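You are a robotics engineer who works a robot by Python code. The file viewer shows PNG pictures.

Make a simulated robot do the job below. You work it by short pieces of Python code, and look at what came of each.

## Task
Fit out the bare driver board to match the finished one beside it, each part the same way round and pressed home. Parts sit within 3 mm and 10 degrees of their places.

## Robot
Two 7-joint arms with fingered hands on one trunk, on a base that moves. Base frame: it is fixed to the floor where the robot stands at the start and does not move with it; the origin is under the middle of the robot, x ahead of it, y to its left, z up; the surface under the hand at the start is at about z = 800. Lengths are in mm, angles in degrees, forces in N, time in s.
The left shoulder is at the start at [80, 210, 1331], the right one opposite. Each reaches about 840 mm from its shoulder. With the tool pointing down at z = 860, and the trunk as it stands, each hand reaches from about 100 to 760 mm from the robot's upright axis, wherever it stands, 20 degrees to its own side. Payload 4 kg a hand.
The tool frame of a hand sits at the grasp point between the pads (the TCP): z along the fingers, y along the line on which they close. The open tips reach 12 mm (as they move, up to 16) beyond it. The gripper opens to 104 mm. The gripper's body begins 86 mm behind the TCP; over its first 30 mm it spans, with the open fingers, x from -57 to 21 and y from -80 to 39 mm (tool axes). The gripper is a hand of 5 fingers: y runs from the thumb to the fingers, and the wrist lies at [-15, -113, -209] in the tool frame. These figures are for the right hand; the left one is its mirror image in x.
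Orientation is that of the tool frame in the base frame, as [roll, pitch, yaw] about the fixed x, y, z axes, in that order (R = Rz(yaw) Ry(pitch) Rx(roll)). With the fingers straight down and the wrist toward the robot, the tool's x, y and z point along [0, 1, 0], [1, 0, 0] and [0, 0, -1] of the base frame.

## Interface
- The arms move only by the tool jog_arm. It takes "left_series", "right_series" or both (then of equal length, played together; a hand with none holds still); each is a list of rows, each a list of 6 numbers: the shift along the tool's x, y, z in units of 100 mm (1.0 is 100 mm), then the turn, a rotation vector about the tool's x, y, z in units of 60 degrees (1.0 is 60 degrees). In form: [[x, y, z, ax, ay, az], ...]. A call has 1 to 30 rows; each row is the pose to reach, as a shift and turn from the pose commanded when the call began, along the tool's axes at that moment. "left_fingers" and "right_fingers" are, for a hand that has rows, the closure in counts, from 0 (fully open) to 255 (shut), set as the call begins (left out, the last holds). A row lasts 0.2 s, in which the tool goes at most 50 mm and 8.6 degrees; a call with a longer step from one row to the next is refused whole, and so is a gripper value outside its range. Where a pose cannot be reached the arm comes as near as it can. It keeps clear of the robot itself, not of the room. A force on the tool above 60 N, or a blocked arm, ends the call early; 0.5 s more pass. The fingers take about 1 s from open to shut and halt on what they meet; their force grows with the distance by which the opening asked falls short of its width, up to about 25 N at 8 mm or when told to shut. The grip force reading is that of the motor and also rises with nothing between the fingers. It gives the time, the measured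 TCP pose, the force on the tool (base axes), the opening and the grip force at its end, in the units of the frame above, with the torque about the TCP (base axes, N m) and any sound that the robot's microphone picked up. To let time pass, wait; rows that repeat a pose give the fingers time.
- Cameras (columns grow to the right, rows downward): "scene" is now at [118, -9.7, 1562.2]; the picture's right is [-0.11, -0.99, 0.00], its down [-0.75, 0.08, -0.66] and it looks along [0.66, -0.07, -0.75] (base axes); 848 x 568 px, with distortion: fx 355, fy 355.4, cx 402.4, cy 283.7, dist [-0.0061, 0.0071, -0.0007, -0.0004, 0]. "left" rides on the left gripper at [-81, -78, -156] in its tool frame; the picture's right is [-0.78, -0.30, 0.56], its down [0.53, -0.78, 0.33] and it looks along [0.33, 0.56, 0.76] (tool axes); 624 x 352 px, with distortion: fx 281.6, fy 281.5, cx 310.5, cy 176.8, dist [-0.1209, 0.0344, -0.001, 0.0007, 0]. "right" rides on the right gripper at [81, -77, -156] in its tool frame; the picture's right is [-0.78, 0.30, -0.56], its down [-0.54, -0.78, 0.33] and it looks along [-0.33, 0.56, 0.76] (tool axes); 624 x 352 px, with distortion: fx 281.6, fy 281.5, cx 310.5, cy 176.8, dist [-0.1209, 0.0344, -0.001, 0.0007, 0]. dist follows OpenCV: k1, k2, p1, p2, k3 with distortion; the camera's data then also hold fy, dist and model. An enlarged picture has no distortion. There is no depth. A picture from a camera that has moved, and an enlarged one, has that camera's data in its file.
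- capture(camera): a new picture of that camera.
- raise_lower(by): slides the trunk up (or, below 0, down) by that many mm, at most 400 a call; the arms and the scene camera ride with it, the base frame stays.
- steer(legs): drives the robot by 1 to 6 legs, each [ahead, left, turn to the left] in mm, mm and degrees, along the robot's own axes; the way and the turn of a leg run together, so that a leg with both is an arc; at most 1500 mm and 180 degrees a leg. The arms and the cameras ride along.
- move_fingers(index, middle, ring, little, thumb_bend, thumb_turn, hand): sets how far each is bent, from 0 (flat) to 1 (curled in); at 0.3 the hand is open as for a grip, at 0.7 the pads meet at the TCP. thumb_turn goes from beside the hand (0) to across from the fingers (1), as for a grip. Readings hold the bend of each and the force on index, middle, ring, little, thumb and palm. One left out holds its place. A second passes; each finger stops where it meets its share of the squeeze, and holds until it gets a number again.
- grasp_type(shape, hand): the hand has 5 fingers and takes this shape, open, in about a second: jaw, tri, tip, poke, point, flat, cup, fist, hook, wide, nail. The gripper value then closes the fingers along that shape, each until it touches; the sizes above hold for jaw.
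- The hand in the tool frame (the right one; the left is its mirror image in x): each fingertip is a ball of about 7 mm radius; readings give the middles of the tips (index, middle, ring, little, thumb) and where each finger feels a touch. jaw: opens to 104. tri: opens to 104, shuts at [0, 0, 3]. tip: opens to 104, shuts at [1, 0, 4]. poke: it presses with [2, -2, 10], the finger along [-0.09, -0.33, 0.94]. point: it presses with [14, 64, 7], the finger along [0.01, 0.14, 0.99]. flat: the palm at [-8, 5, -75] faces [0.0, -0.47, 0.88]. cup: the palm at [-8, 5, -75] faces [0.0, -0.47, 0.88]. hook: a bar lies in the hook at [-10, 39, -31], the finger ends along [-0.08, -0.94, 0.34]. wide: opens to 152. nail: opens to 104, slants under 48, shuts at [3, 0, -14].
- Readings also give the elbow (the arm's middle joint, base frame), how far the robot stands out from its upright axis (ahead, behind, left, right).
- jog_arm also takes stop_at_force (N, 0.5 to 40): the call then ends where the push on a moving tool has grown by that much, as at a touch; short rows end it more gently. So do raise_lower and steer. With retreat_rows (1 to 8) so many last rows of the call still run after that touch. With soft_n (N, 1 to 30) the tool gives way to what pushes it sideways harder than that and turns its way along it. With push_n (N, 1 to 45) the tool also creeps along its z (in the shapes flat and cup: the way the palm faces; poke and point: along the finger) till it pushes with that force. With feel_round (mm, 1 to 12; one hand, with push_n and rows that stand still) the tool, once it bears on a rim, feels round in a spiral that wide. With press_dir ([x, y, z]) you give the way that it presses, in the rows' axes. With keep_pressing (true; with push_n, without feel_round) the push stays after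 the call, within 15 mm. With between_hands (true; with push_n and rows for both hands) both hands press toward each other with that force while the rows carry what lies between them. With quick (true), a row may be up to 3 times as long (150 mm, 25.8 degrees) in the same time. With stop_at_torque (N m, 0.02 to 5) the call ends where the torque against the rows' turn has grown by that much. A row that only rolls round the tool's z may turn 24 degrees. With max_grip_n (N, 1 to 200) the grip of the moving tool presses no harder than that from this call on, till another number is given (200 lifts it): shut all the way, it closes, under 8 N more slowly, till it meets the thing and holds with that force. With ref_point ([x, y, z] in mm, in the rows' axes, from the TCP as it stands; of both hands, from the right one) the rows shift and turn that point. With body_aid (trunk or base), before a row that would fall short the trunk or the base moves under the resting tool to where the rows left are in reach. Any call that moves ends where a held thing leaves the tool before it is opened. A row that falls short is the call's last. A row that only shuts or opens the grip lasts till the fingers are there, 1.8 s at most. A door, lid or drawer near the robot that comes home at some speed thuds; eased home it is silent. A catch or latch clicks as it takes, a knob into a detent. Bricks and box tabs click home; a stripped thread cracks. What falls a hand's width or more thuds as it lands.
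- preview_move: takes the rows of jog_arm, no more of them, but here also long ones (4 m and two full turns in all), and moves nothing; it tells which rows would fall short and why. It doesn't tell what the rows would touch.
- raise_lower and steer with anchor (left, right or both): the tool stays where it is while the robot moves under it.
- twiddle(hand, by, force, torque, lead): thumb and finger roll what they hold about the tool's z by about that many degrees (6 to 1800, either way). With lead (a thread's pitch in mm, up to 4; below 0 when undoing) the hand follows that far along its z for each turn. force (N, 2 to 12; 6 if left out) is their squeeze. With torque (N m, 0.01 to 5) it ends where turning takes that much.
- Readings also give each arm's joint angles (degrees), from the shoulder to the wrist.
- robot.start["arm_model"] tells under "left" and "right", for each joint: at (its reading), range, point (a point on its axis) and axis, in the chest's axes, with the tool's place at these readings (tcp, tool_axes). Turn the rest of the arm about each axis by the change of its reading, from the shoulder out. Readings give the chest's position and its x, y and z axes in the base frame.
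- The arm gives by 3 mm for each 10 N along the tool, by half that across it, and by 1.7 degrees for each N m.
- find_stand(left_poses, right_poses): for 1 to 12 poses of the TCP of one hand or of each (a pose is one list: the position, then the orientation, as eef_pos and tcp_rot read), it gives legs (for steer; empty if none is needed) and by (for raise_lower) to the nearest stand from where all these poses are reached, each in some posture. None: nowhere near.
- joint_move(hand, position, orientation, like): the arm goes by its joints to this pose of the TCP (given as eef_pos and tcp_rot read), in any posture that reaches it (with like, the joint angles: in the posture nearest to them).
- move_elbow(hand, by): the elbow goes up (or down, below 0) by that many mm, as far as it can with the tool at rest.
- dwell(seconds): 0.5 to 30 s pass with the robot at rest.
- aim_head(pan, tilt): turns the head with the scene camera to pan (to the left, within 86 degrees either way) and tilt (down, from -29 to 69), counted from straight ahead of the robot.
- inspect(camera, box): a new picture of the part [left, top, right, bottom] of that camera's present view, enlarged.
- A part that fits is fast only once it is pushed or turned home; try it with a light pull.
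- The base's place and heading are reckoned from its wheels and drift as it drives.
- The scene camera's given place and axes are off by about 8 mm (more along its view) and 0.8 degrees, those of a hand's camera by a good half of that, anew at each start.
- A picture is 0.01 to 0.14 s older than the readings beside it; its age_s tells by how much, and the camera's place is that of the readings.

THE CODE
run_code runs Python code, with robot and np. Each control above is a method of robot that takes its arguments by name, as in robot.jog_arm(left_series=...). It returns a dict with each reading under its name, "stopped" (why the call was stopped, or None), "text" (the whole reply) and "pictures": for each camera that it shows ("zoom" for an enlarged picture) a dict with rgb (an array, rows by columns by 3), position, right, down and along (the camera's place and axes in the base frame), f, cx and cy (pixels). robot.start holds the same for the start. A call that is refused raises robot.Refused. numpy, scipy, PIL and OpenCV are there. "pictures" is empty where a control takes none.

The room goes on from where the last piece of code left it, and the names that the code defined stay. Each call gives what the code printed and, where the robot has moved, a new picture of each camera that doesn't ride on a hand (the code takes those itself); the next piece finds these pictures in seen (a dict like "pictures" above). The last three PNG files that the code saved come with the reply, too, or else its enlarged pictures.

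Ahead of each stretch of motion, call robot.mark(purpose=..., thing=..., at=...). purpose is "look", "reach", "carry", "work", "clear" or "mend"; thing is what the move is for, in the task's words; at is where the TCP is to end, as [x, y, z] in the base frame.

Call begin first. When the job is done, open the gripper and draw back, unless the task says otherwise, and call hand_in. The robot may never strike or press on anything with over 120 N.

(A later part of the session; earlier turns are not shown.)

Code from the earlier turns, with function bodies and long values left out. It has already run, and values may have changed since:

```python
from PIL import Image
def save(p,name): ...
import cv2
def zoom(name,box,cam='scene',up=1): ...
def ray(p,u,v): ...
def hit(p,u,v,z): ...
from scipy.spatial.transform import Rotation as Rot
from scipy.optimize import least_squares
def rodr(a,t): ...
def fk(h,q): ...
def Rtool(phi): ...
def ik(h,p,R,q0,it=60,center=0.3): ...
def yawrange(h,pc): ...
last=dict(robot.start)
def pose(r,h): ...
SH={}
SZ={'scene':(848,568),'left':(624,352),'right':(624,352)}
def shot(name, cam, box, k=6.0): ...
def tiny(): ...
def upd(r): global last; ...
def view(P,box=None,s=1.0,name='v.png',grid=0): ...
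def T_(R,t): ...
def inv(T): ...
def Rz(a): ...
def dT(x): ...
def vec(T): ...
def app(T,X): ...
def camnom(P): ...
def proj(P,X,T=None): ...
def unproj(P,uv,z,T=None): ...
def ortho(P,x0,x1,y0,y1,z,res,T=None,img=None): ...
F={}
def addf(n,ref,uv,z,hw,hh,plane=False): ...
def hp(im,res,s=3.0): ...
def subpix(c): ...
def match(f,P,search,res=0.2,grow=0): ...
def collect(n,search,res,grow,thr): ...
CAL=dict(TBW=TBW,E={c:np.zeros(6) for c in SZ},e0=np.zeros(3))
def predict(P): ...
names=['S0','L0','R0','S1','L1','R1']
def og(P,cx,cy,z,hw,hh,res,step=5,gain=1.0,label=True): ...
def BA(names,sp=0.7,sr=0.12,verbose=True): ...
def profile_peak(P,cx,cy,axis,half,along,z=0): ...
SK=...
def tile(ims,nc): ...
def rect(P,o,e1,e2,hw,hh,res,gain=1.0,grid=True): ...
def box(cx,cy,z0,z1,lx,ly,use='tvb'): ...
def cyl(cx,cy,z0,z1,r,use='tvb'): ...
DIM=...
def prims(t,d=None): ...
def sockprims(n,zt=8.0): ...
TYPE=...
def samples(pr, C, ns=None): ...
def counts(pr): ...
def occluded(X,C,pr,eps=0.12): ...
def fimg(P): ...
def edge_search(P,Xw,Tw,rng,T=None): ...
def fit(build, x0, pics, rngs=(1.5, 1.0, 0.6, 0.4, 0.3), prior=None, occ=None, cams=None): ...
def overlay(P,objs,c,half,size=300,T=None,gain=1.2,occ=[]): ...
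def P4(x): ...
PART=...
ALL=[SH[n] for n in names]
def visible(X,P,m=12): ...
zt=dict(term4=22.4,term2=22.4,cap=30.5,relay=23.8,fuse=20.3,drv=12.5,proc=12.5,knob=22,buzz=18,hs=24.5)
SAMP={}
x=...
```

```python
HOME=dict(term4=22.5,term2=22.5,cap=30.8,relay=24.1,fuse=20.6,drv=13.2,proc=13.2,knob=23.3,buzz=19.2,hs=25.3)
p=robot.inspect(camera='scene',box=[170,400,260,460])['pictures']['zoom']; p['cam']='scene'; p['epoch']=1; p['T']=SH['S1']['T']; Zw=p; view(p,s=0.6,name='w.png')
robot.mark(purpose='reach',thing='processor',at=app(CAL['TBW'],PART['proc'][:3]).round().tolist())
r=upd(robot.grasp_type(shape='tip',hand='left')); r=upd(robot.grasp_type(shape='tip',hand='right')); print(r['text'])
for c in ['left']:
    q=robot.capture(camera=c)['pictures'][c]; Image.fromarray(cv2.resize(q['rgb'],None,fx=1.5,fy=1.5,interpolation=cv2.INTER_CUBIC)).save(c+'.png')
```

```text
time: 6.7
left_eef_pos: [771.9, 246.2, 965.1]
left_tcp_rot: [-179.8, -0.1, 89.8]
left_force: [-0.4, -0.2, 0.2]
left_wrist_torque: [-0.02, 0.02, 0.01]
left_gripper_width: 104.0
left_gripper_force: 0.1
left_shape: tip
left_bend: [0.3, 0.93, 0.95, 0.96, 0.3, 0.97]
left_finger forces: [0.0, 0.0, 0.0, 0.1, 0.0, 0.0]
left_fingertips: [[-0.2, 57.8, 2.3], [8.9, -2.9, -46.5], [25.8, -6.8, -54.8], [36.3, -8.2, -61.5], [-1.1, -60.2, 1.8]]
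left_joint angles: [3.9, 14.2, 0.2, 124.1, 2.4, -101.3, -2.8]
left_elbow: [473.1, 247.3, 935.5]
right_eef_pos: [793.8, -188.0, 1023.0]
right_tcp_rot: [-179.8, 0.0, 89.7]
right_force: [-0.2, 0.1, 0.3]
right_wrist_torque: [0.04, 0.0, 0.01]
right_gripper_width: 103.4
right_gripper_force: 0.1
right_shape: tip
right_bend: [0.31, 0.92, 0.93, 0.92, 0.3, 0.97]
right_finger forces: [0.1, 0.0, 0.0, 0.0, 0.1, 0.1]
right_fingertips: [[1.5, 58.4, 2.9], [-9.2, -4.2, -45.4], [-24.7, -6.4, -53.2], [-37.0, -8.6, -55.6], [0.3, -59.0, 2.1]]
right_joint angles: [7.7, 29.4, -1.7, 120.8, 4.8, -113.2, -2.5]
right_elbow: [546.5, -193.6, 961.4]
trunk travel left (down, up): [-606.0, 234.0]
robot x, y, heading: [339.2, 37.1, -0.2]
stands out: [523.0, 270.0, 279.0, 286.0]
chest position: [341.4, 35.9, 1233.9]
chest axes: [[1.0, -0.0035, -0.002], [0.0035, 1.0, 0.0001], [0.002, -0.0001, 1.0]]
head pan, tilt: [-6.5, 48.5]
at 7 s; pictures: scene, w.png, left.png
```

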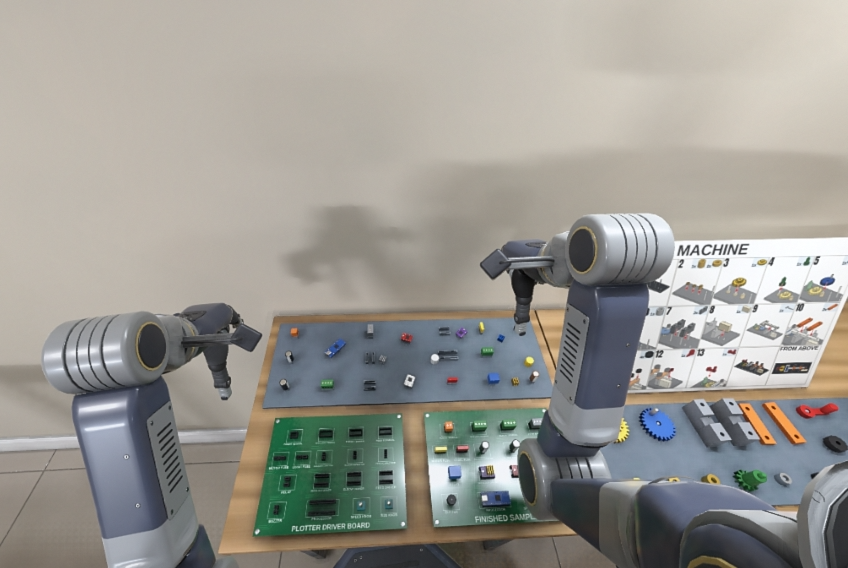

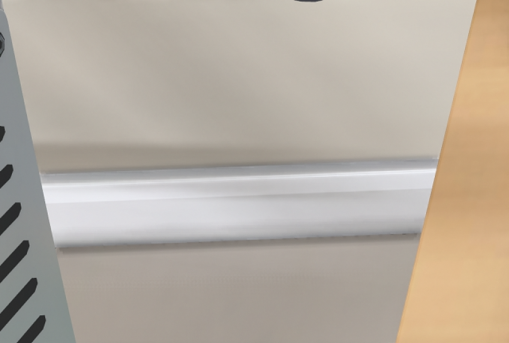

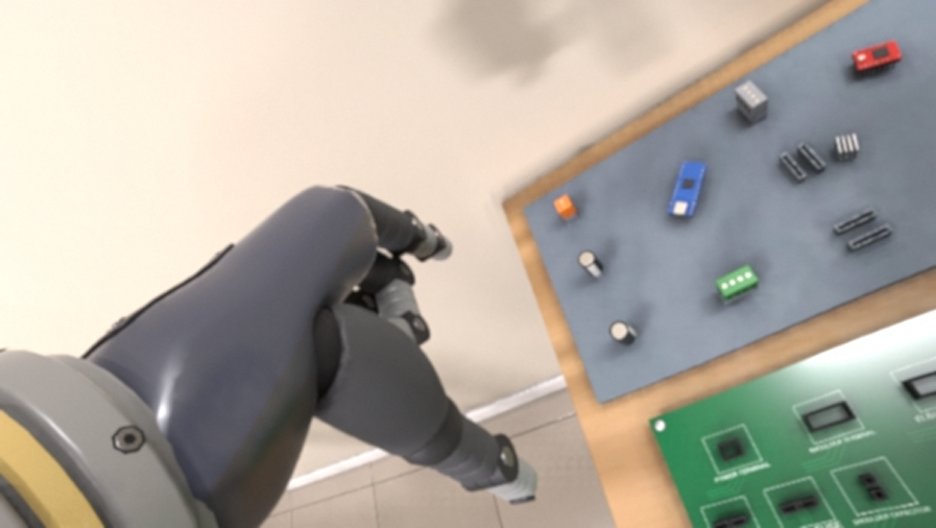

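```python
print('baseboard foot',unproj(Zw,np.array([[100,246],[400,235]])/0.6,-813.8),'top',unproj(Zw,np.array([[100,171],[400,160]])/0.6,-813.8+90))
print('table back',unproj(SH['S1'],np.array([[140,52],[1300,24]])/0.75,-10))
sc0=dict(robot.start['pictures']['scene']); sc0['T']=SH['S0']['T']; sc1=dict(seen['scene']); sc1['T']=SH['S1']['T']
def tri(obs):
    A=np.zeros((3,3));b=np.zeros(3)
    for P,uv in obs:
        o=P['T'][:3,3]; d=unproj(P,uv,0)-o; d/=np.linalg.norm(d); M=np.eye(3)-np.outer(d,d); A+=M; b+=M@o
    return np.linalg.solve(A,b)
print('poster bottom',unproj(sc1,[[650,393],[806,388]],-10), 'top-left if z=200',unproj(sc0,[525,180],200),unproj(sc0,[517,292],-10))
RT0=np.array([[-1,0,0],[0,1,0],[0,0,-1.]])
def TW(p,th): return T_(Rz(th)@RT0,p)
def toolW(h,r=None):
    p,R=pose(r or last,h); return inv(CAL['TBW'])@T_(R,p)
def yaw_of(T): return np.degrees(np.arctan2(-T[0,1],T[1,1]))
CMD={h:toolW(h) for h in('left','right')}; TH={h:yaw_of(CMD[h]) for h in CMD}
print({h:(CMD[h][:3,3],TH[h]) for h in CMD})
def dense(wps,rad):
    wps=[np.array(w,float) for w in wps]; out=[wps[0]]
    for i in range(1,len(wps)-1):
        a,b,c=wps[i-1:i+2]; la,lc=np.linalg.norm(b-a),np.linalg.norm(c-b); ra=min(rad,la*(0.5 if i>1 else 0.6)); rc=min(rad*1.5,lc*(0.5 if i<len(wps)-2 else 0.6))
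        if i==len(wps)-2 and i>1: ra=min(rad*1.5,la*0.5); rc=min(rad,lc*0.6)
        p0=b+(a-b)*ra/la; p2=b+(c-b)*rc/lc
        out+=[(1-t)**2*p0+2*t*(1-t)*b+t*t*p2 for t in np.linspace(0,1,15)]
    out.append(wps[-1]); out=np.array(out); s=np.r_[0,np.cumsum(np.linalg.norm(np.diff(out,axis=0),axis=1))]; s+=np.arange(len(s))*1e-9
    ss=np.linspace(0,s[-1],400); return np.stack([np.interp(ss,s,out[:,k]) for k in range(3)],1),ss
def plan(h,wps,th,rad=30,keep=(0,0),v=38,w=7.6,Rend=None,n=None,slow=(0,0)):
    # smooth path through the waypoints; the turn is spread over the part between keep[0] and end-keep[1]
    T0=CMD[h]; Pp,s=dense([T0[:3,3]]+list(wps),rad); L=max(s[-1],1e-6)
    a=np.clip((s-keep[0])/max(L-keep[0]-keep[1],1e-6),0,1) if L>1e-3 else np.linspace(0,1,len(s))
    R1=Rz(th)@RT0 if Rend is None else Rend; dth=th-TH[h]; res=Rot.from_matrix((Rz(dth)@T0[:3,:3]).T@R1).as_rotvec()
    vv=np.where((s<slow[0])|(s>L-slow[1]),8,v)[1:]
    c=np.r_[0,np.cumsum(np.hypot(np.diff(s)/vv,np.diff(a)*(abs(dth)+np.degrees(np.linalg.norm(res)))/w)+1e-9)]
    n=n or int(min(30,max(2,np.ceil(c[-1]+2.5)))); k=min(2.5,n/2); t=np.arange(1,n+1); f=np.where(t<k,t*t/(2*k),np.where(t>n-k,(n-k)-(n-t)**2/(2*k),t-k/2))/(n-k)
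    out=[]
    for ci in f*c[-1]:
        ai=np.interp(ci,c,a); out.append(T_(Rz(dth*ai)@T0[:3,:3]@Rot.from_rotvec(res*ai).as_matrix(),[np.interp(ci,c,Pp[:,j]) for j in range(3)]))
    return out
def rows(h,Ts): return [(vec(inv(CMD[h])@T)/[100,100,100,60,60,60]).tolist() for T in Ts]
def counts_for(w): return int(np.clip(round(255*(1-w/104)),0,255))
def brief(r,h):
    T=toolW(h,r); print('t',r['time'],'stop',r['stopped'],'| W',T[:3,3],'th %.1f'%yaw_of(T),'d',T[:3,3]-CMD[h][:3,3],'F',r[h+'_force'],'w',r[h+'_gripper_width'],'g',r[h+'_gripper_force'],'ff',r[h+'_finger forces'],'q',np.round(r[h+'_joint angles']).tolist())
    extra=[l for l in r['text'].split('\n') if not l.startswith(('left_','right_','time','trunk travel','robot x','stands out','chest','head pan'))]
    if extra: print('   >>',extra)
def run(moves,**kw):
    # moves: {hand:(poses,fingers)}
    n=max(len(m[0]) for m in moves.values()); a={}
    for h,(Ts,fg) in moves.items():
        Ts=list(Ts)+[Ts[-1]]*(n-len(Ts)); a[h+'_series']=rows(h,Ts)
        if fg is not None: a[h+'_fingers']=fg
    r=upd(robot.jog_arm(**a,**kw))
    for h,(Ts,fg) in moves.items():
        for T in Ts: TH[h]+=(yaw_of(T)-TH[h]+180)%360-180
        CMD[h]=Ts[-1].copy(); brief(r,h)
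    return r
def preview(h,Ts): return robot.preview_move(**{h+'_series':rows(h,Ts)})['text']
def mark(purpose,thing,pW): robot.mark(purpose=purpose,thing=thing,at=app(CAL['TBW'],pW[:3]).round(1).tolist())
x=PART['proc']; Ts=plan('left',[[x[0],x[1],80],[x[0],x[1],28]],x[3],keep=(0,20)); print(len(Ts),preview('left',Ts))
tiny()
```

```text
baseboard foot [[-695.41  315.03 -813.8 ]
 [-492.64  314.54 -813.8 ]] top [[-663.36  333.59 -723.8 ]
 [-468.64  333.42 -723.8 ]]
table back [[-159.75  322.1   -10.  ]
 [ 430.7   321.67  -10.  ]]
poster bottom [[603.05 113.99 -10.  ]
 [923.81 112.99 -10.  ]] top-left if z=200 [542.06 350.34 200.  ] [517.26 123.45 -10.  ]
{'left': (array([-148.43,  128.75,  151.06]), np.float64(4.575762758247379)), 'right': (array([282.4 , 186.8 , 209.21]), np.float64(4.475413161380576))}
11 every row is in reach
left fingertips at the last pose, as now bent (base frame): [[902.0, 147.0, 841.0], [852.0, 112.0, 890.0], [838.0, 121.0, 898.0], [829.0, 128.0, 904.0], [817.0, 66.0, 841.0]]
at 7 s; pictures: scene, t.png
```

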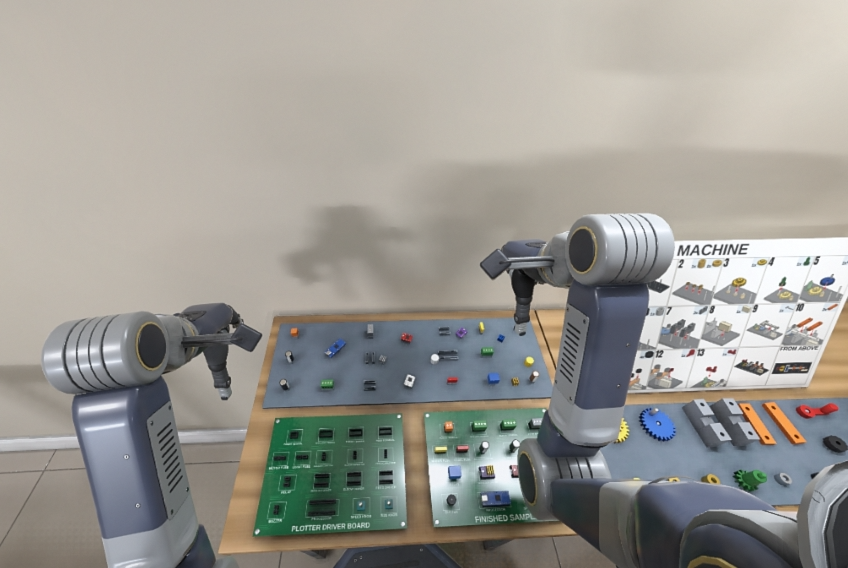

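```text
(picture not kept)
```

```python
x=PART['proc']; mark('reach','processor',np.array([x[0],x[1],8]))
r=run({'left':(plan('left',[[x[0],x[1],70],[x[0],x[1],26]],x[3],keep=(0,20)),counts_for(32))})
print(r['left_fingertips'])
def look(name,h,box=(0,0,624,352),k=3):
    P=shot(name,h,box,k); P['T']=predict(P); return P
P=look('L2','left'); view(P,s=0.6)
```

```text
t 10.0 stop None | W [-18.76 227.93  26.53] th 48.6 d [-1.48  0.03  0.53] F [0.3, -0.5, 0.3] w 30.5 g 0.0 ff [0.0, 0.0, 0.0, 0.1, 0.0, 0.1] q [-23.0, 27.0, -10.0, 78.0, -32.0, -94.0, 72.0]
   >> ["left joints allow a turn about the tool's z of: [220.0, -110.0]"]
[[0.2, 22.5, 4.0], [8.8, -4.2, -46.6], [25.8, -6.8, -54.8], [36.3, -8.2, -61.5], [0.0, -24.4, 3.5]]
at 10 s; pictures: scene, v.png
```

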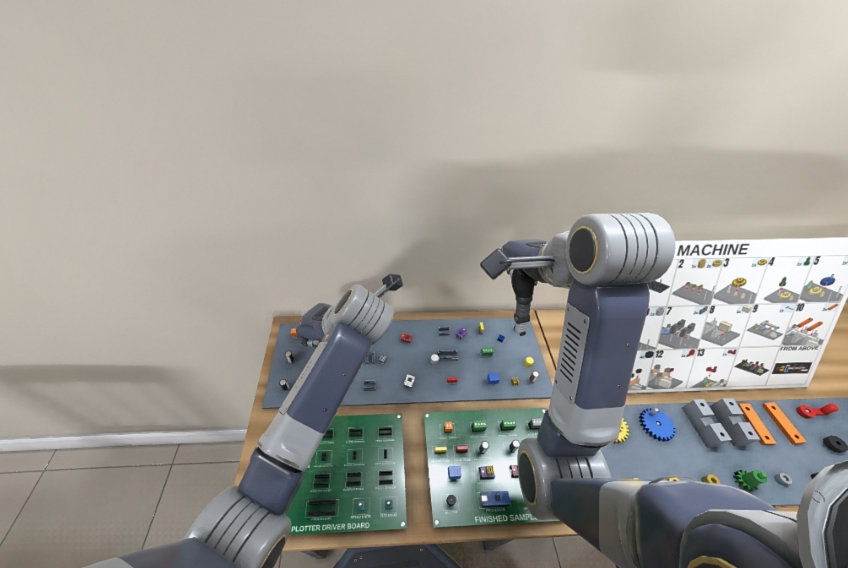

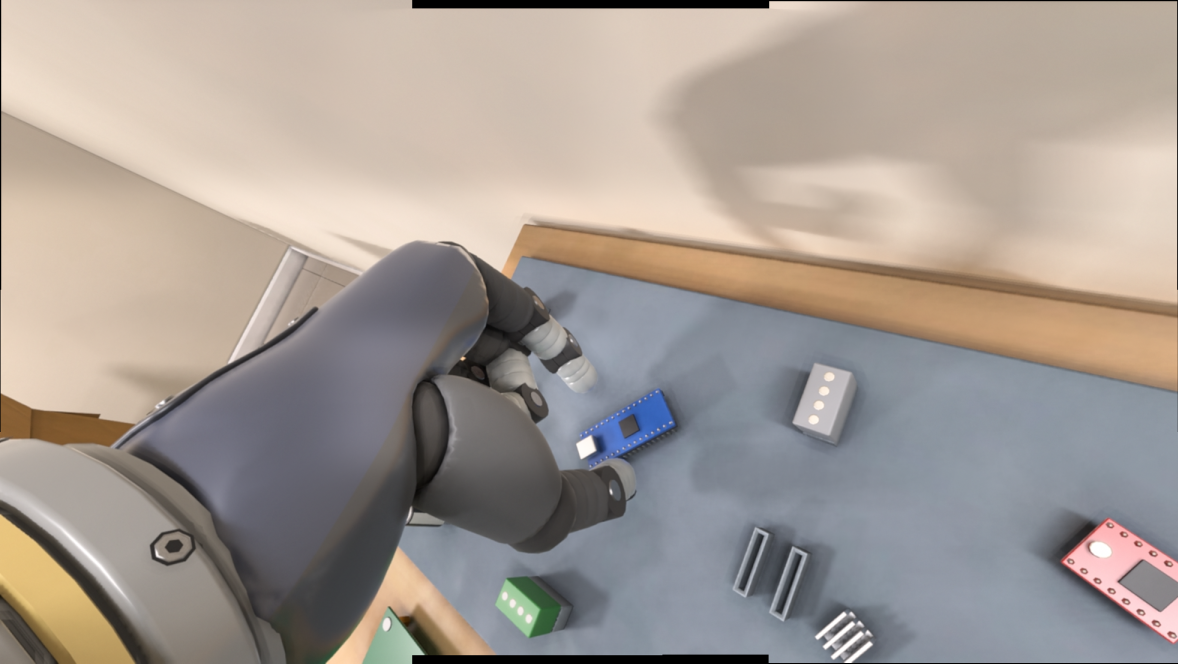

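```python
o=collect('L2',8,0.2,0,0.6); print(list(o)); names.append('L2'); BA(names)
o=collect('L2',2,0.1,0,0.65); BA(names,verbose=False)
def mount(h):
    P=SH['L1' if h=='left' else 'R1']; p,R=pose(P['read'],h); return inv(T_(R,p))@camnom(P)
for n in ['L0','L1','L2','R0','R1']:
    P=SH[n]; p,R=pose(P['read'],P['cam']); print(n,vec(inv(T_(R,p))@camnom(P)))
MNT={h:mount(h) for h in('left','right')}
def toolvis(P): return P['T']@inv(MNT[P['cam']]@dT(CAL['E'][P['cam']]))
P=SH['L2']; Tt=toolvis(P); print('tool by vision',Tt[:3,3],yaw_of(Tt),Tt[:3,2])
Q=shot('L2z','left',[265,175,369,275],6); Q['T']=P['T']
def drawtips(Q,Tt,tips,s=1):
    im=view(Q,s=s,name=None).copy()
    for t in (tips[0],tips[4]):
        X=app(Tt,t); uv=proj(Q,X)*s; rr=7*Q['f']*s/np.linalg.norm(X-Q['T'][:3,3]); cv2.circle(im,tuple(int(v) for v in uv),int(rr),(255,0,0),1); cv2.circle(im,tuple(int(v) for v in uv),2,(255,0,0),-1)
    return im
view(drawtips(Q,Tt,last['left_fingertips'],1.4));
```

```text
['scr_a', 'p_proc', 'p_usb', 'p_greenA', 'p_grey', 'p_h1']
S0 54 med 0.037 max 0.08 pose resid [ 0.09 -0.28 -0.25 -0.   -0.02 -0.  ]
L0 45 med 0.025 max 0.11 pose resid [ 0.27  0.31  0.37  0.02 -0.01  0.02]
R0 45 med 0.042 max 0.30 pose resid [-0.28  0.06  0.43 -0.01  0.01  0.01]
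S1 55 med 0.027 max 0.09 pose resid [-0.02  0.3   0.19  0.01 -0.05  0.01]
L1 14 med 0.025 max 0.15 pose resid [-0.08 -0.1   0.06 -0.02  0.05 -0.03]
R1 15 med 0.044 max 0.08 pose resid [ 0.28 -0.13 -0.47  0.03  0.   -0.03]
L2 6 med 0.873 max 0.94 pose resid [-0.16 -0.14 -0.37  0.01 -0.04  0.06]
TBW [632.29 108.78 813.57   0.08  -0.06 -94.82] +- [1.47 1.23 2.45 0.06 0.08 0.19]
{'scene': array([-3.78, -0.91,  8.53, -0.07,  1.12, -0.15]), 'left': array([-0.72, -1.3 , -2.4 , -0.11, -0.07, -0.47]), 'right': array([ 0.06,  1.29,  1.68, -0.14, -0.12,  0.16])} [1.7  1.36 2.08 0.13 0.11 0.16 1.76 1.39 2.34 0.14 0.12 0.17]
L0 [ -79.76  -77.91 -155.26  -38.54  -38.64 -143.52]
L1 [ -80.6   -77.26 -156.17  -38.49  -38.72 -143.69]
L2 [ -80.2   -78.2  -155.89  -38.73  -38.4  -143.63]
R0 [  81.03  -78.64 -154.66  -38.61   38.46  143.59]
R1 [  80.09  -79.17 -157.52  -38.53   38.66  143.55]
tool by vision [-19.01 225.47  26.09] 48.69185236305673 [ 0. -0. -1.]
at 10 s; pictures: v.png
```

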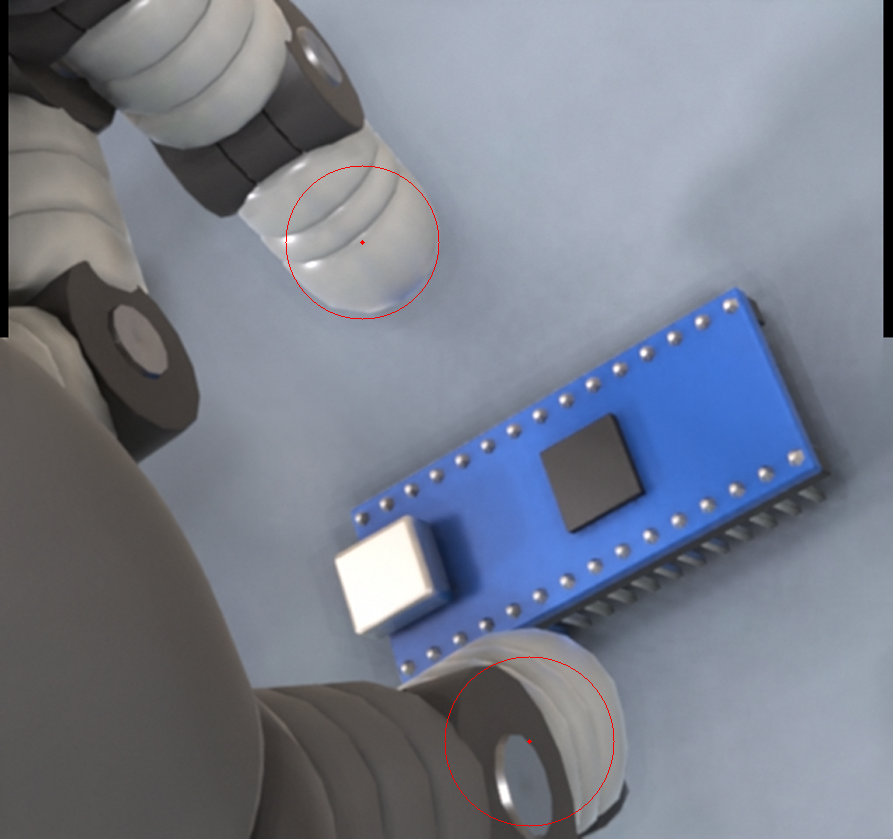

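```python
ZH=2.2
HOLD={n:([x,y,ZH,a],t) for n,(x,y,a,t) in dict(orange=(-105.2,265.15,90,'orange'),capA=(-105.2,205.15,0,'capA'),capB=(-105.2,145.15,90,'capB'),greenA=(-25.2,145.15,0,'greenA'),grey=(54.8,265.15,90,'grey'),h1=(54.8,205.2,90,'red'),h2=(54.8,145.2,0,'red'),h3=(214.8,265.3,0,'red'),h4=(214.8,205.3,0,'proc'),fuseR=(214.8,145.3,0,'fuseR'),fuseY=(294.8,265.4,90,'fuseY'),greenB=(294.8,205.4,0,'greenB'),relay=(294.8,145.4,0,'relay'),buzz=(374.8,265.4,90,'buzz'),capC=(374.8,145.4,0,'capC')).items()}
for n in ['h1','h2','h3','h4']:
    pics=[P for P in ALL if visible(np.array(HOLD[n][0][:3]),P)]
    print(n,fit(lambda x:[(P4(x),sockprims(HOLD[n][1],0))],HOLD[n][0],pics,rngs=(.7,.5,.4,.3))[0])
POSE={n:P4(x) for n,x in PART.items()}   # present pose of each part (None while in a hand)
def statics(skip=()):
    o=[(POSE[n],prims(TYPE[n]),n) for n in POSE if POSE[n] is not None and n not in skip]
    o+=[(P4(x),sockprims(t,0),'h_'+n) for n,(x,t) in HOLD.items()]
    o+=[(P4([*SK[n],0,0]),sockprims(n,8.2),'s_'+n) for n in SK if TYPE[n]!='hs']
    o+=[(P4([SK[n][0]+270,SK[n][1]+0.2,HOME[TYPE[n]],0]),prims(TYPE[n]),'x_'+n) for n in SK if TYPE[n] not in('hs','drv')]
    return o
def handocc(h,Tt,tips):
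    sx=1 if h=='right' else -1; i,t=np.array(tips[0]),np.array(tips[4]); S=[]
    for a,b,r0,r1 in [(i,i+[0,14,-18],7.8,9),(i+[0,14,-18],np.array([6*sx,32,-55.]),9,12),(np.array([6*sx,32,-55.]),np.array([4*sx,15,-95.]),13,16),(t,t+[0,-13,-20],9,11),(t+[0,-13,-20],np.array([3*sx,-40,-65.]),11,17),(np.array([3*sx,-40,-65.]),np.array([0,-35,-105.]),17,24),(np.array([-9*sx,-4,-46.]),np.array([-9*sx,15,-25.]),10,11),(np.array([-9*sx,15,-25.]),np.array([-10*sx,30,-50.]),11,12),(np.array([-10*sx,10,-70.]),np.array([-10*sx,-70,-150.]),32,36)]:
        for s in np.linspace(0,1,7): S.append(('sph',a+(b-a)*s,r0+(r1-r0)*s))
    return [(Tt,S)]
def toolvis(P): return P['T']@inv(MNT[P['cam']]@dT(CAL['E'][P['cam']]))
def localize(P,skip=(),extra=[],rngs=(3,2,1.2,.7,.4,.3),sd=(1.5,0.25),quiet=False):
    h=P['cam']; T0=P['T'].copy(); objs=[(T,p,n) for T,p,n in statics(skip) if visible(T[:3,3],P,2)]
    oc=list(extra)
    if h!='scene': oc+=handocc(h,toolvis(P),P['read'][h+'_fingertips'])
    allocc=oc+[(T,p) for T,p,n in objs]+[(POSE[n],prims(TYPE[n])) for n in skip if POSE.get(n) is not None]
    C=T0[:3,3]; X=[];Tg=[];ID=[]
    for k,(T,p,n) in enumerate(objs):
        a,b,v=samples(p,app(inv(T),C)); X.append(app(T,a[v])); Tg.append(b[v]@T[:3,:3].T); ID+=[k]*v.sum()
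    X=np.vstack(X);Tg=np.vstack(Tg);ID=np.array(ID); V=np.ones(len(X),bool)
    for T,p in allocc: V&=~occluded(app(inv(T),X),app(inv(T),C),p)
    X,Tg,ID=X[V],Tg[V],ID[V]; x=np.zeros(6); Tp=predict(P); S=np.r_[[sd[0]]*3,[sd[1]]*3]
    # coarse shift by chamfer search
    if rngs[0]>=2:
        im=fimg(P); g=np.sqrt((cv2.Sobel(im,-1,1,0)**2+cv2.Sobel(im,-1,0,1)**2).sum(2)); g=cv2.GaussianBlur(np.minimum(g,120),(0,0),1.0); best=(-1,0,0)
        for dx in np.arange(-4,4.1,.4):
            for dy in np.arange(-4,4.1,.4):
                uv=proj(P,X-[dx,dy,0],T0).astype(np.float32); s=cv2.remap(g,uv[None,:,0],uv[None,:,1],cv2.INTER_LINEAR).mean()
                if s>best[0]: best=(s,dx,dy)
        T0[:3,3]+=[best[1],best[2],0]; rngs=rngs[2:]
    lab=[]
    for it,rng in enumerate(rngs):
        T=T0@dT(x); q,nr,w0,sc=edge_search(P,X,Tg,rng,T); w0=w0*np.minimum(1,sc/4)**2
        if it==len(rngs)-2:
            P['T']=T
            for k,f in F.items():
                if f['plane']:
                    m=match(f,P,1.6,res=0.15)
                    if m and m[1]>0.72: lab.append((f['X'],m[0],P['f']/app(inv(T),f['X'])[2]))
        def res(x):
            T=T0@dT(x); return np.r_[((proj(P,X,T)-q)*nr).sum(1)/sc,np.array([(proj(P,a,T)-b)/c for a,b,c in lab]).ravel()]
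        w0=np.r_[w0/(1+np.bincount(ID,w0,len(objs))[ID]/40),np.full(2*len(lab),25.)]
        pr=lambda x:vec(inv(Tp)@T0@dT(x))/S
        r=res(x); J=np.stack([(res(x+1e-3*e)-r)/1e-3 for e in np.eye(6)],1); rp=pr(x); Jp=np.stack([(pr(x+1e-3*e)-rp)/1e-3 for e in np.eye(6)],1); dx=np.zeros(6)
        for j in range(8):
            rr=r+J@dx; w=w0/(1+(rr/max(0.12,rng*(0.6 if j<3 else 0.25)))**2)/0.4**2; A=J.T@(J*w[:,None])+Jp.T@Jp; dx=-np.linalg.solve(A,J.T@(w*r)+Jp.T@rp)
        x=x+dx
    P['T']=T0@dT(x); P['loc']=True; rr=r+J@dx; inl=(w0*(np.abs(rr)<0.2)).sum()/w0.sum()
    if not quiet: print(P['name'],'objs',len(set(ID)),'labels',len(lab),'inl %.2f'%inl,'vs predicted',vec(inv(Tp)@P['T']),'sd',np.sqrt(np.diag(np.linalg.inv(A))))
    P['objs']=objs; P['occ']=oc
for h,s in(('left',-1),('right',1)): MNT[h]=T_(Rot.from_rotvec(np.radians([-38.58,38.58*s,143.59*s])).as_matrix(),[80.7*s,-77.8,-156])
def handeye(verbose=True):
    Ps=[P for P in SH.values() if P.get('loc') and not P.get('touch')]; cams=list(SZ); B0=CAL['TBW'].copy()
    def res(x,det=False):
        B=B0@dT(x[:6]); E={c:x[6+6*i:12+6*i] for i,c in enumerate(cams)}; e=x[24:27]; r=[]
        for P in Ps:
            O=np.eye(4) if P['epoch'] else T_(Rz(e[2]),[e[0],e[1],0]); h=P['cam']
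            if h=='scene': r.append(vec(inv(B@P['T'])@O@camnom(P)@dT(E[h]))/[1,1,1,.12,.12,.12]); continue
            Tt=B@P['T']@inv(MNT[h]@dT(E[h])); p,R=pose(P['read'],h)
            a=vec(inv(Tt)@O@T_(R,p)); b=vec(inv(Tt)@O@camnom(P)@inv(MNT[h])); r.append(a/[.8,.8,.8,.15,.15,.15]); r.append(b/[.8,.8,.8,.15,.15,.15])
            if det: print(P['name'],a,b)
        for c in cams: r.append(E[c]/(np.r_[5,5,8,.5,.5,.5] if c=='scene' else np.r_[3,3,4.5,.35,.35,.35]))
        r+= [e/[8,8,.5],B[2,:2]/np.radians(.1)]; return np.concatenate(r)
    x=least_squares(res,np.r_[np.zeros(6),np.concatenate([CAL['E'][c] for c in cams]),CAL['e0']],loss='soft_l1',f_scale=2).x
    if verbose: res(x,True)
    CAL.update(TBW=B0@dT(x[:6]),E={c:x[6+6*i:12+6*i] for i,c in enumerate(cams)},e0=x[24:27]); print('TBW',vec(CAL['TBW']),'L',CAL['E']['left'],'R',CAL['E']['right'])
for P in ALL: P['loc']=True
P=SH['L2']; print(toolvis(P)[:3,3]); localize(P); handeye(); Tt=toolvis(P); print('tool by vision',Tt[:3,3],yaw_of(Tt),Tt[:3,2])
Q['T']=P['T']; print(fit(lambda x:[(P4(x),prims('proc'))],PART['proc'],[Q,SH['S0'],SH['S1']],rngs=(1,.6,.4,.3)))
view(tile([overlay(P,[(T,p) for T,p,n in P['objs']],np.array([30,210,0.]),90,size=700,occ=P['occ']),overlay(Q,[(POSE['proc'],prims('proc'))],PART['proc'][:3],28,size=500)],2));
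```

```text
h1 [ 54.73 205.04   2.14  90.16]
h2 [ 54.86 145.3    1.61  -0.03]
h3 [214.86 265.08   3.05   0.29]
h4 [215.07 205.51   1.91   0.07]
[-19.41 226.03  26.2 ]
L2 objs 9 labels 0 inl 0.71 vs predicted [ 0.08 -0.16  0.1   0.07  0.04 -0.13] sd [0.44 0.46 0.24 0.13 0.12 0.09]
L0 [-0.38  0.02 -0.07 -0.02  0.01 -0.06] [ 0.42  0.11  0.64 -0.05  0.    0.02]
R0 [-0.12  0.5  -0.78 -0.07  0.04  0.  ] [ 0.08 -0.58  0.61  0.01 -0.01  0.02]
L1 [ 0.09 -0.41  0.1   0.07  0.05  0.02] [-0.05  0.26 -0.01 -0.01 -0.07 -0.03]
R1 [ 0.28  0.67  0.81  0.04 -0.04  0.  ] [-0.17 -0.5  -0.73 -0.   -0.01 -0.04]
L2 [-0.51  0.39 -0.29 -0.05 -0.04  0.11] [ 0.43 -0.41 -0.21  0.05  0.08  0.02]
TBW [631.91 109.02 813.47   0.04  -0.03 -94.83] L [-0.95 -1.1  -2.21 -0.12 -0.06 -0.49] R [-0.17  1.73  1.29 -0.18 -0.15  0.13]
tool by vision [-19.03 226.78  26.66] 48.74036835549198 [-0.  0. -1.]
(array([-17.18, 227.86,   5.18,  48.58]), {'sd': array([0.04, 0.03, 0.08, 0.11]), 'inl': 0.7415721942022365, 'n': 376.1451944105345})
at 10 s; pictures: v.png
```

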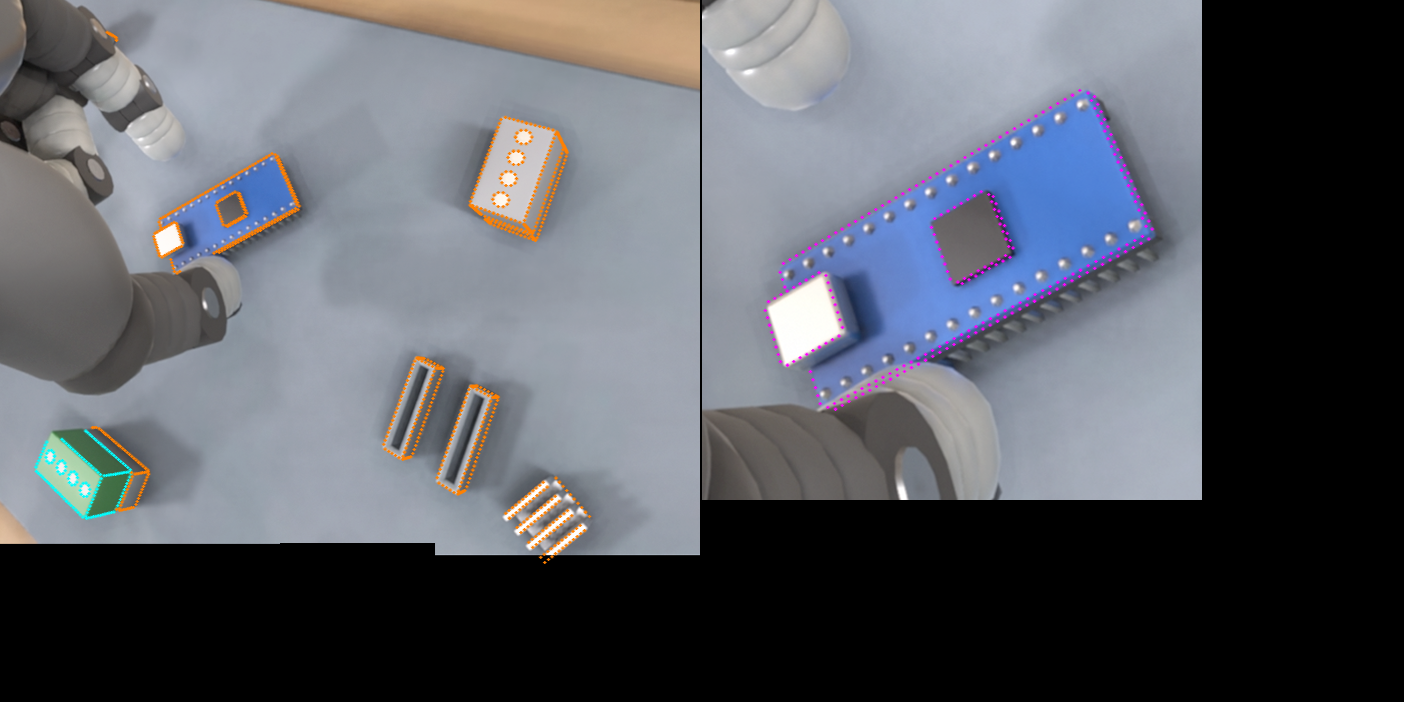

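```python
d=DIM['proc']; dk=list(d); x0=np.r_[-17.18,227.86,5.18,48.58,[d[k] for k in dk]]
oc=lambda P:handocc('left',Tt,last['left_fingertips']) if P is Q else []
x,info=fit(lambda x:[(P4(x),prims('proc',dict(zip(dk,x[4:]))))],x0,[Q,Q,SH['S0'],SH['S1'],SH['L1']],rngs=(.8,.6,.4,.3),prior=lambda x:(x-x0)/1,occ=oc); print(x,info['inl'])
DIM['proc']=dict(zip(dk,x[4:].round(2).tolist())); PART['proc']=x[:4]; POSE['proc']=P4(x); Tp=POSE['proc']
a=rect(Q,Tp[:3,3],Tp[:3,0],Tp[:3,1],25,14,0.05)
b=rect(Q,app(Tp,[0,-9,-5]),Tp[:3,0],Tp[:3,2],25,7,0.05,gain=1.6)
view(np.vstack([a,b]));
# fingertip silhouettes
def fitball(Q,c,r,a0,a1):
    C=Q['T'][:3,3]; c=np.array(c,float); e3=(c-C)/np.linalg.norm(c-C); e1=Q['T'][:3,0]-e3*(e3@Q['T'][:3,0]); e1/=np.linalg.norm(e1); e2=np.cross(e3,e1); a=np.radians(np.linspace(a0,a1,40)); x=np.array([0,0,r])
    e=np.outer(np.cos(a),e1)+np.outer(np.sin(a),e2); tg=np.outer(-np.sin(a),e1)+np.outer(np.cos(a),e2); X=lambda x:c+x[0]*e1+x[1]*e2+x[2]*e
    for rng in(1.5,.8,.4):
        q,nr,w,sc=edge_search(Q,X(x),tg,rng); x=least_squares(lambda x:np.r_[((proj(Q,X(x))-q)*nr).sum(1)/sc*np.sqrt(w),(x[2]-r)*.1],x,loss='cauchy',f_scale=.15).x
    return c+x[0]*e1+x[1]*e2,x[2]
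c,rr=fitball(Q,app(Tt,last['left_fingertips'][0]),7,-20,150); print('index in tool',app(inv(Tt),c),rr,last['left_fingertips'][0])
```

```text
[-17.17 227.84   5.12  48.35  43.85  17.89   2.92   7.87 -18.44   8.93   7.72   3.77] 0.8028997788194987
index in tool [ 0.52 22.56  3.8 ] 6.987613676240235 [0.2, 22.5, 4.0]
at 10 s; pictures: v.png
```

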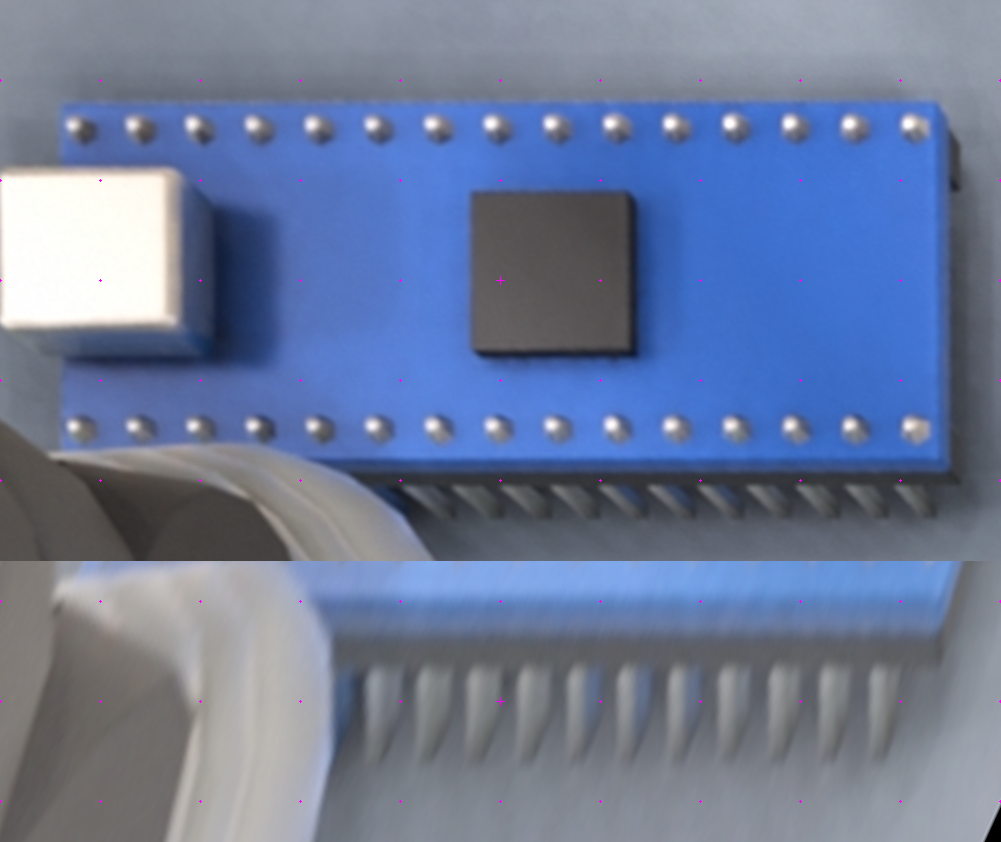

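```python
def sync(h,Tt):
    TH[h]+=(yaw_of(Tt)-TH[h]+180)%360-180; CMD[h]=Tt.copy()
def line(h,T1,n):
    T0=CMD[h]; rv=Rot.from_matrix(T0[:3,:3].T@T1[:3,:3]).as_rotvec(); t=np.arange(1,n+1)/n; f=t*t*(3-2*t)
    return [T_(T0[:3,:3]@Rot.from_rotvec(rv*a).as_matrix(),T0[:3,3]+a*(T1[:3,3]-T0[:3,3])) for a in f]
def descend(h,T1,n=5):
    # sideways error is taken out in the first half, the rest is straight down
    T0=CMD[h]; rv=Rot.from_matrix(T0[:3,:3].T@T1[:3,:3]).as_rotvec(); t=np.arange(1,n+1)/n; f=t*t*(3-2*t); g=np.minimum(1,t*2.2); d=T1[:3,3]-T0[:3,3]
    return [T_(T0[:3,:3]@Rot.from_rotvec(rv*b).as_matrix(),T0[:3,3]+d*[b,b,a]) for a,b in zip(f,g)]
PIN={'left':np.array([0.3,0,3.8]),'right':np.array([0.9,0,3.8])}
def grasp_pose(h,n,th,zball):
    T=TW([0,0,0],th); T[:3,3]=np.r_[POSE[n][:2,3],zball]-T[:3,:3]@PIN[h]; return T
def look2(name,h,skip=(),extra=[]):
    P=shot(name,h,(225,120,624,352) if h=='left' else (0,120,399,352),3); P['T']=predict(P)
    Q=shot(name+'z',h,[262,178,366,286] if h=='left' else [255,178,359,286],6)
    localize(P,skip=skip,extra=extra); Q['T']=P['T']; P['z']=Q; Tt=toolvis(P); print('  tool by vision',Tt[:3,3],'%.2f'%yaw_of(Tt),'tilt',np.degrees(Tt[:2,2]),'vs cmd',Tt[:3,3]-CMD[h][:3,3]); return P,Q,Tt
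def fit6(n,T0,pics,sd=(1,1,.6,3,3,3),rngs=(1.5,1,.6,.4,.3),occ=None):
    t=TYPE[n]; S=np.array(sd,float)
    if t in('cap','buzz','knob'): S[5]=.01
    x,info=fit(lambda x:[(T0@dT(x),prims(t))],np.zeros(6),pics,rngs=rngs,prior=lambda x:x/S,occ=occ or (lambda P:P.get('occ',[])))
    return T0@dT(x),x,info
sync('left',Tt); G=grasp_pose('left','proc',48.4,3.9); mark('reach','processor',G[:3,3])
r=run({'left':(descend('left',G),None)})
r=run({'left':([G],255)},max_grip_n=12); print(r['left_fingertips'])
P,Q,Tt=look2('L3','left',skip=['proc']); Q['occ']=P['occ']
T,x,info=fit6('proc',POSE['proc'],[Q]); print('moved',x,info)
view(overlay(Q,[(T,prims('proc'))],T[:3,3],30,size=700,occ=Q['occ']));
```

```text
t 11.2 stop None | W [-15.11 230.24   9.25] th 48.1 d [1.86 2.18 1.55] F [-0.3, -0.4, -0.5] w 30.5 g 0.1 ff [0.1, 0.0, 0.1, 0.0, 0.0, 0.0] q [-24.0, 26.0, -11.0, 75.0, -31.0, -91.0, 74.0]
   >> ["left joints allow a turn about the tool's z of: [200.0, -90.0]"]
t 12.7 stop None | W [-14.58 229.88  11.75] th 48.2 d [2.39 1.82 4.05] F [-0.9, 0.5, 5.8] w 12.4 g 11.2 ff [12.5, 0.0, 0.0, 0.0, 12.5, 0.0] q [-24.0, 26.0, -10.0, 75.0, -32.0, -91.0, 74.0]
   >> ["left joints allow a turn about the tool's z of: [200.0, -90.0]"]
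[[-1.2, 8.1, 1.7], [8.2, -3.1, -51.6], [25.4, -7.0, -59.5], [35.8, -7.9, -65.8], [-0.2, -9.7, 0.4]]
L3 objs 7 labels 0 inl 0.79 vs predicted [-1.02  0.03  0.05 -0.06  0.08 -0.09] sd [0.41 0.51 0.31 0.17 0.13 0.1 ]
  tool by vision [-16.02 229.37  11.56] 48.33 tilt [-0.02  0.35] vs cmd [0.95 1.31 3.86]
moved [-0.1  -0.87 -0.34 -8.09  3.08  3.69] {'sd': array([0.22, 0.25, 0.51, 0.76, 0.8 , 0.47]), 'inl': 0.8490285091674391, 'n': 78.33873426914215}
at 13 s; pictures: scene, v.png
```

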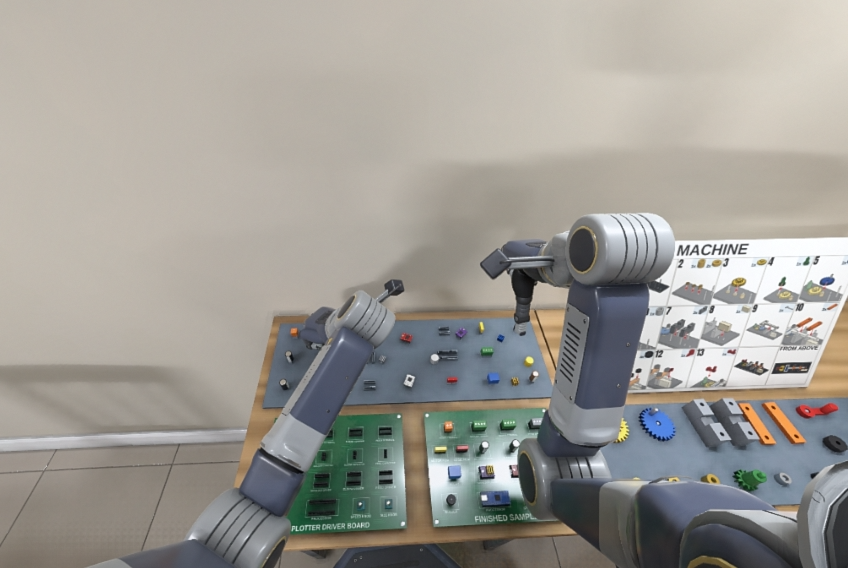

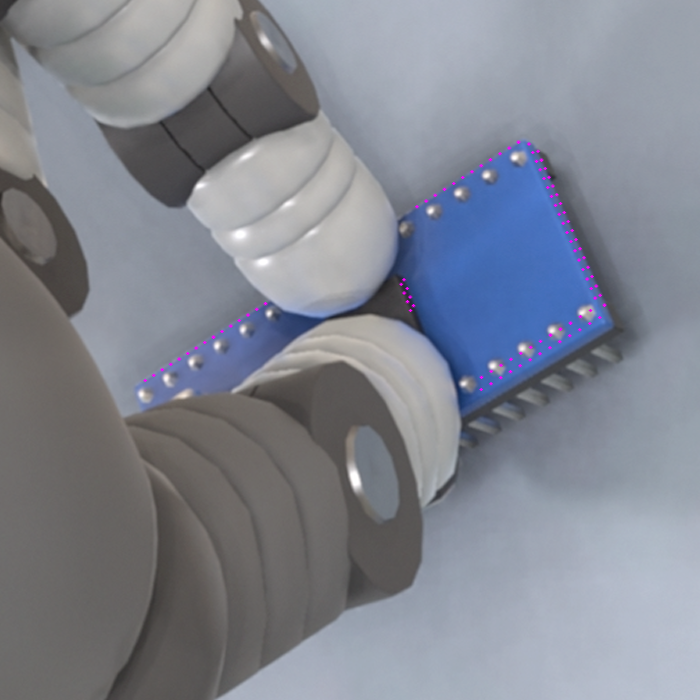

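```python
print(last['text'])
Rr=shot('R3','right',[0,45,104,125],6); Rr['T']=SH['R1']['T']
c,rr=fitball(Q,app(Tt,last['left_fingertips'][0]),7,-40,150); print('index in tool',app(inv(Tt),c),rr,'W',c)
view(tile([overlay(Rr,[(P4(PART['proc']),prims('proc'))],PART['proc'][:3]+[0,0,10],35,size=650),overlay(Q,[(P4(PART['proc']),prims('proc'))],PART['proc'][:3],30,size=650)],2));
```

```text
time: 12.7
left_eef_pos: [862.2, 104.2, 825.4]
left_tcp_rot: [179.7, 0.3, 133.4]
left_force: [-0.9, 0.5, 5.8]
left_mean force: [0.05, 0.01, 1.7]
left_wrist_torque: [0.02, 0.0, -0.04]
left_gripper_width: 12.4
left_gripper_force: 11.2
left_shape: tip
left_bend: [0.7, 0.96, 0.98, 0.99, 0.66, 1.0]
left_finger forces: [12.5, 0.0, 0.0, 0.0, 12.5, 0.0]
left_fingertips: [[-1.2, 8.1, 1.7], [8.2, -3.1, -51.6], [25.4, -7.0, -59.5], [35.8, -7.9, -65.8], [-0.2, -9.7, 0.4]]
left_touch: [[1.8, 8.3, 8.9], -, -, -, [2.8, -8.8, 8.4]]
left_joint angles: [-23.5, 26.5, -10.5, 75.1, -31.5, -91.2, 73.6]
left_elbow: [527.5, 204.9, 956.7]
right_eef_pos: [794.7, -189.1, 1022.5]
right_tcp_rot: [-179.8, 0.0, 89.7]
right_force: [-0.7, -0.5, 1.1]
right_mean force: [-0.11, 0.15, 0.04]
right_wrist_torque: [0.01, -0.03, -0.01]
right_gripper_width: 103.8
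right_gripper_force: 0.0
right_shape: tip
right_bend: [0.3, 0.93, 0.95, 0.96, 0.3, 0.97]
right_finger forces: [0.0, 0.0, 0.0, 0.0, 0.0, 0.0]
right_fingertips: [[-0.4, 57.6, 1.9], [-8.4, -3.2, -48.0], [-25.0, -6.8, -54.6], [-36.5, -8.7, -62.9], [-0.4, -59.5, 2.3]]
right_joint angles: [7.7, 29.5, -1.6, 120.8, 4.8, -113.3, -2.5]
right_elbow: [547.1, -191.9, 964.7]
left joints allow a turn about the tool's z of: [200.0, -90.0]
trunk travel left (down, up): [-606.0, 234.0]
robot x, y, heading: [339.2, 37.1, -0.2]
stands out: [566.0, 270.0, 294.0, 287.0]
chest position: [341.2, 35.9, 1234.7]
chest axes: [[1.0, -0.0035, -0.0018], [0.0035, 1.0, 0.0005], [0.0018, -0.0005, 1.0]]
head pan, tilt: [-6.5, 48.5]
index in tool [-0.93  7.44  1.92] 6.8684741582116535 W [-20.97 235.03   9.68]
at 13 s; pictures: v.png
```

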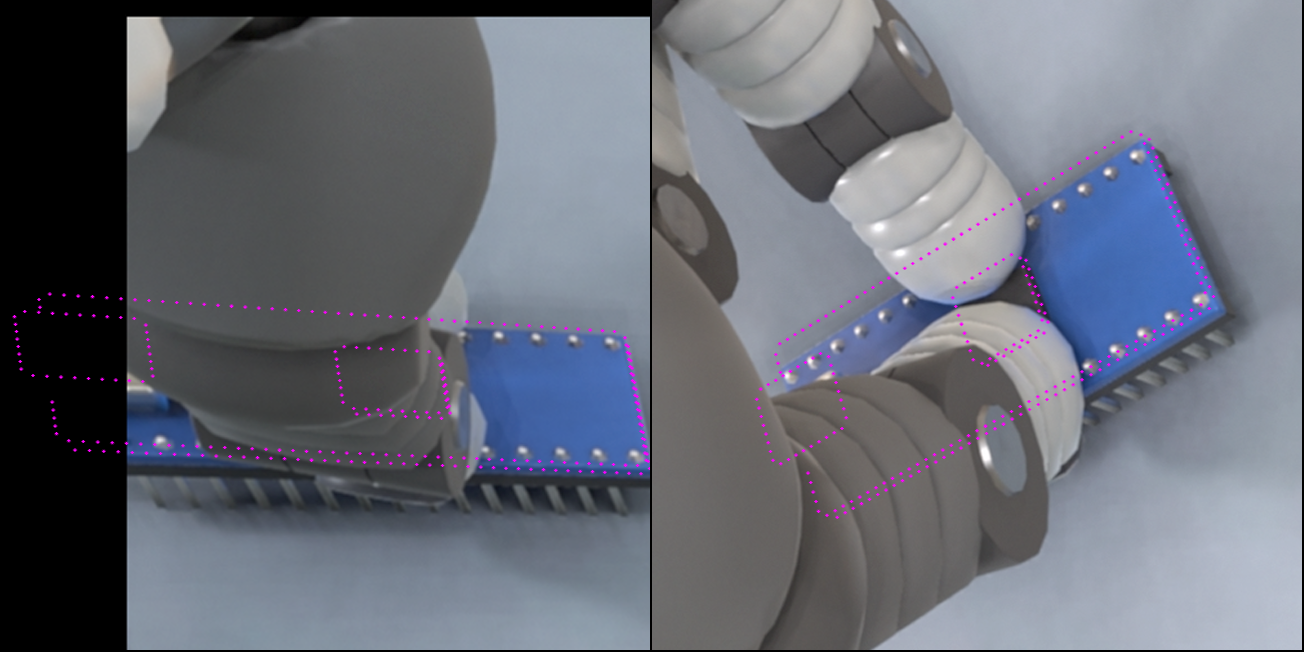

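```python
T1=CMD['left'].copy(); T1[2,3]+=14; mark('carry','processor',T1[:3,3])
r=run({'left':(line('left',T1,4)+[T1],None)}); print(r['left_fingertips'],r.get('left_touch'))
P,Q,Tt=look2('L4','left',skip=['proc']); Q['occ']=P['occ']
Rr=shot('R4','right',[0,45,104,125],6); Rr['T']=SH['R1']['T']
T0=P4(PART['proc']); T0[2,3]+=10
view(tile([overlay(Rr,[(T0,prims('proc'))],T0[:3,3]+[0,0,5],35,size=650),overlay(Q,[(T0,prims('proc'))],T0[:3,3],30,size=650)],2));
```

```text
t 13.9 stop None | W [-15.49 228.81  22.55] th 48.2 d [1.48 0.75 0.85] F [-0.6, -0.1, -0.8] w 10.3 g 12.0 ff [6.6, 0.0, 0.0, 0.0, 11.8, 0.0] q [-24.0, 27.0, -10.0, 77.0, -31.0, -93.0, 72.0]
   >> ["left joints allow a turn about the tool's z of: [210.0, -100.0]"]
[[-1.8, 8.1, 2.4], [8.4, -2.2, -58.4], [24.7, -5.2, -65.2], [37.1, -4.7, -70.5], [0.4, -7.9, 2.4]] [[3.3, 7.9, 10.5], None, None, None, [6.1, -9.0, 10.0]]
L4 objs 7 labels 0 inl 0.76 vs predicted [-1.05  0.09  0.66 -0.05 -0.01 -0.1 ] sd [0.43 0.54 0.32 0.17 0.13 0.1 ]
  tool by vision [-16.16 228.22  22.3 ] 48.31 tilt [0.1  0.02] vs cmd [0.81 0.16 0.6 ]
at 14 s; pictures: scene, v.png
```

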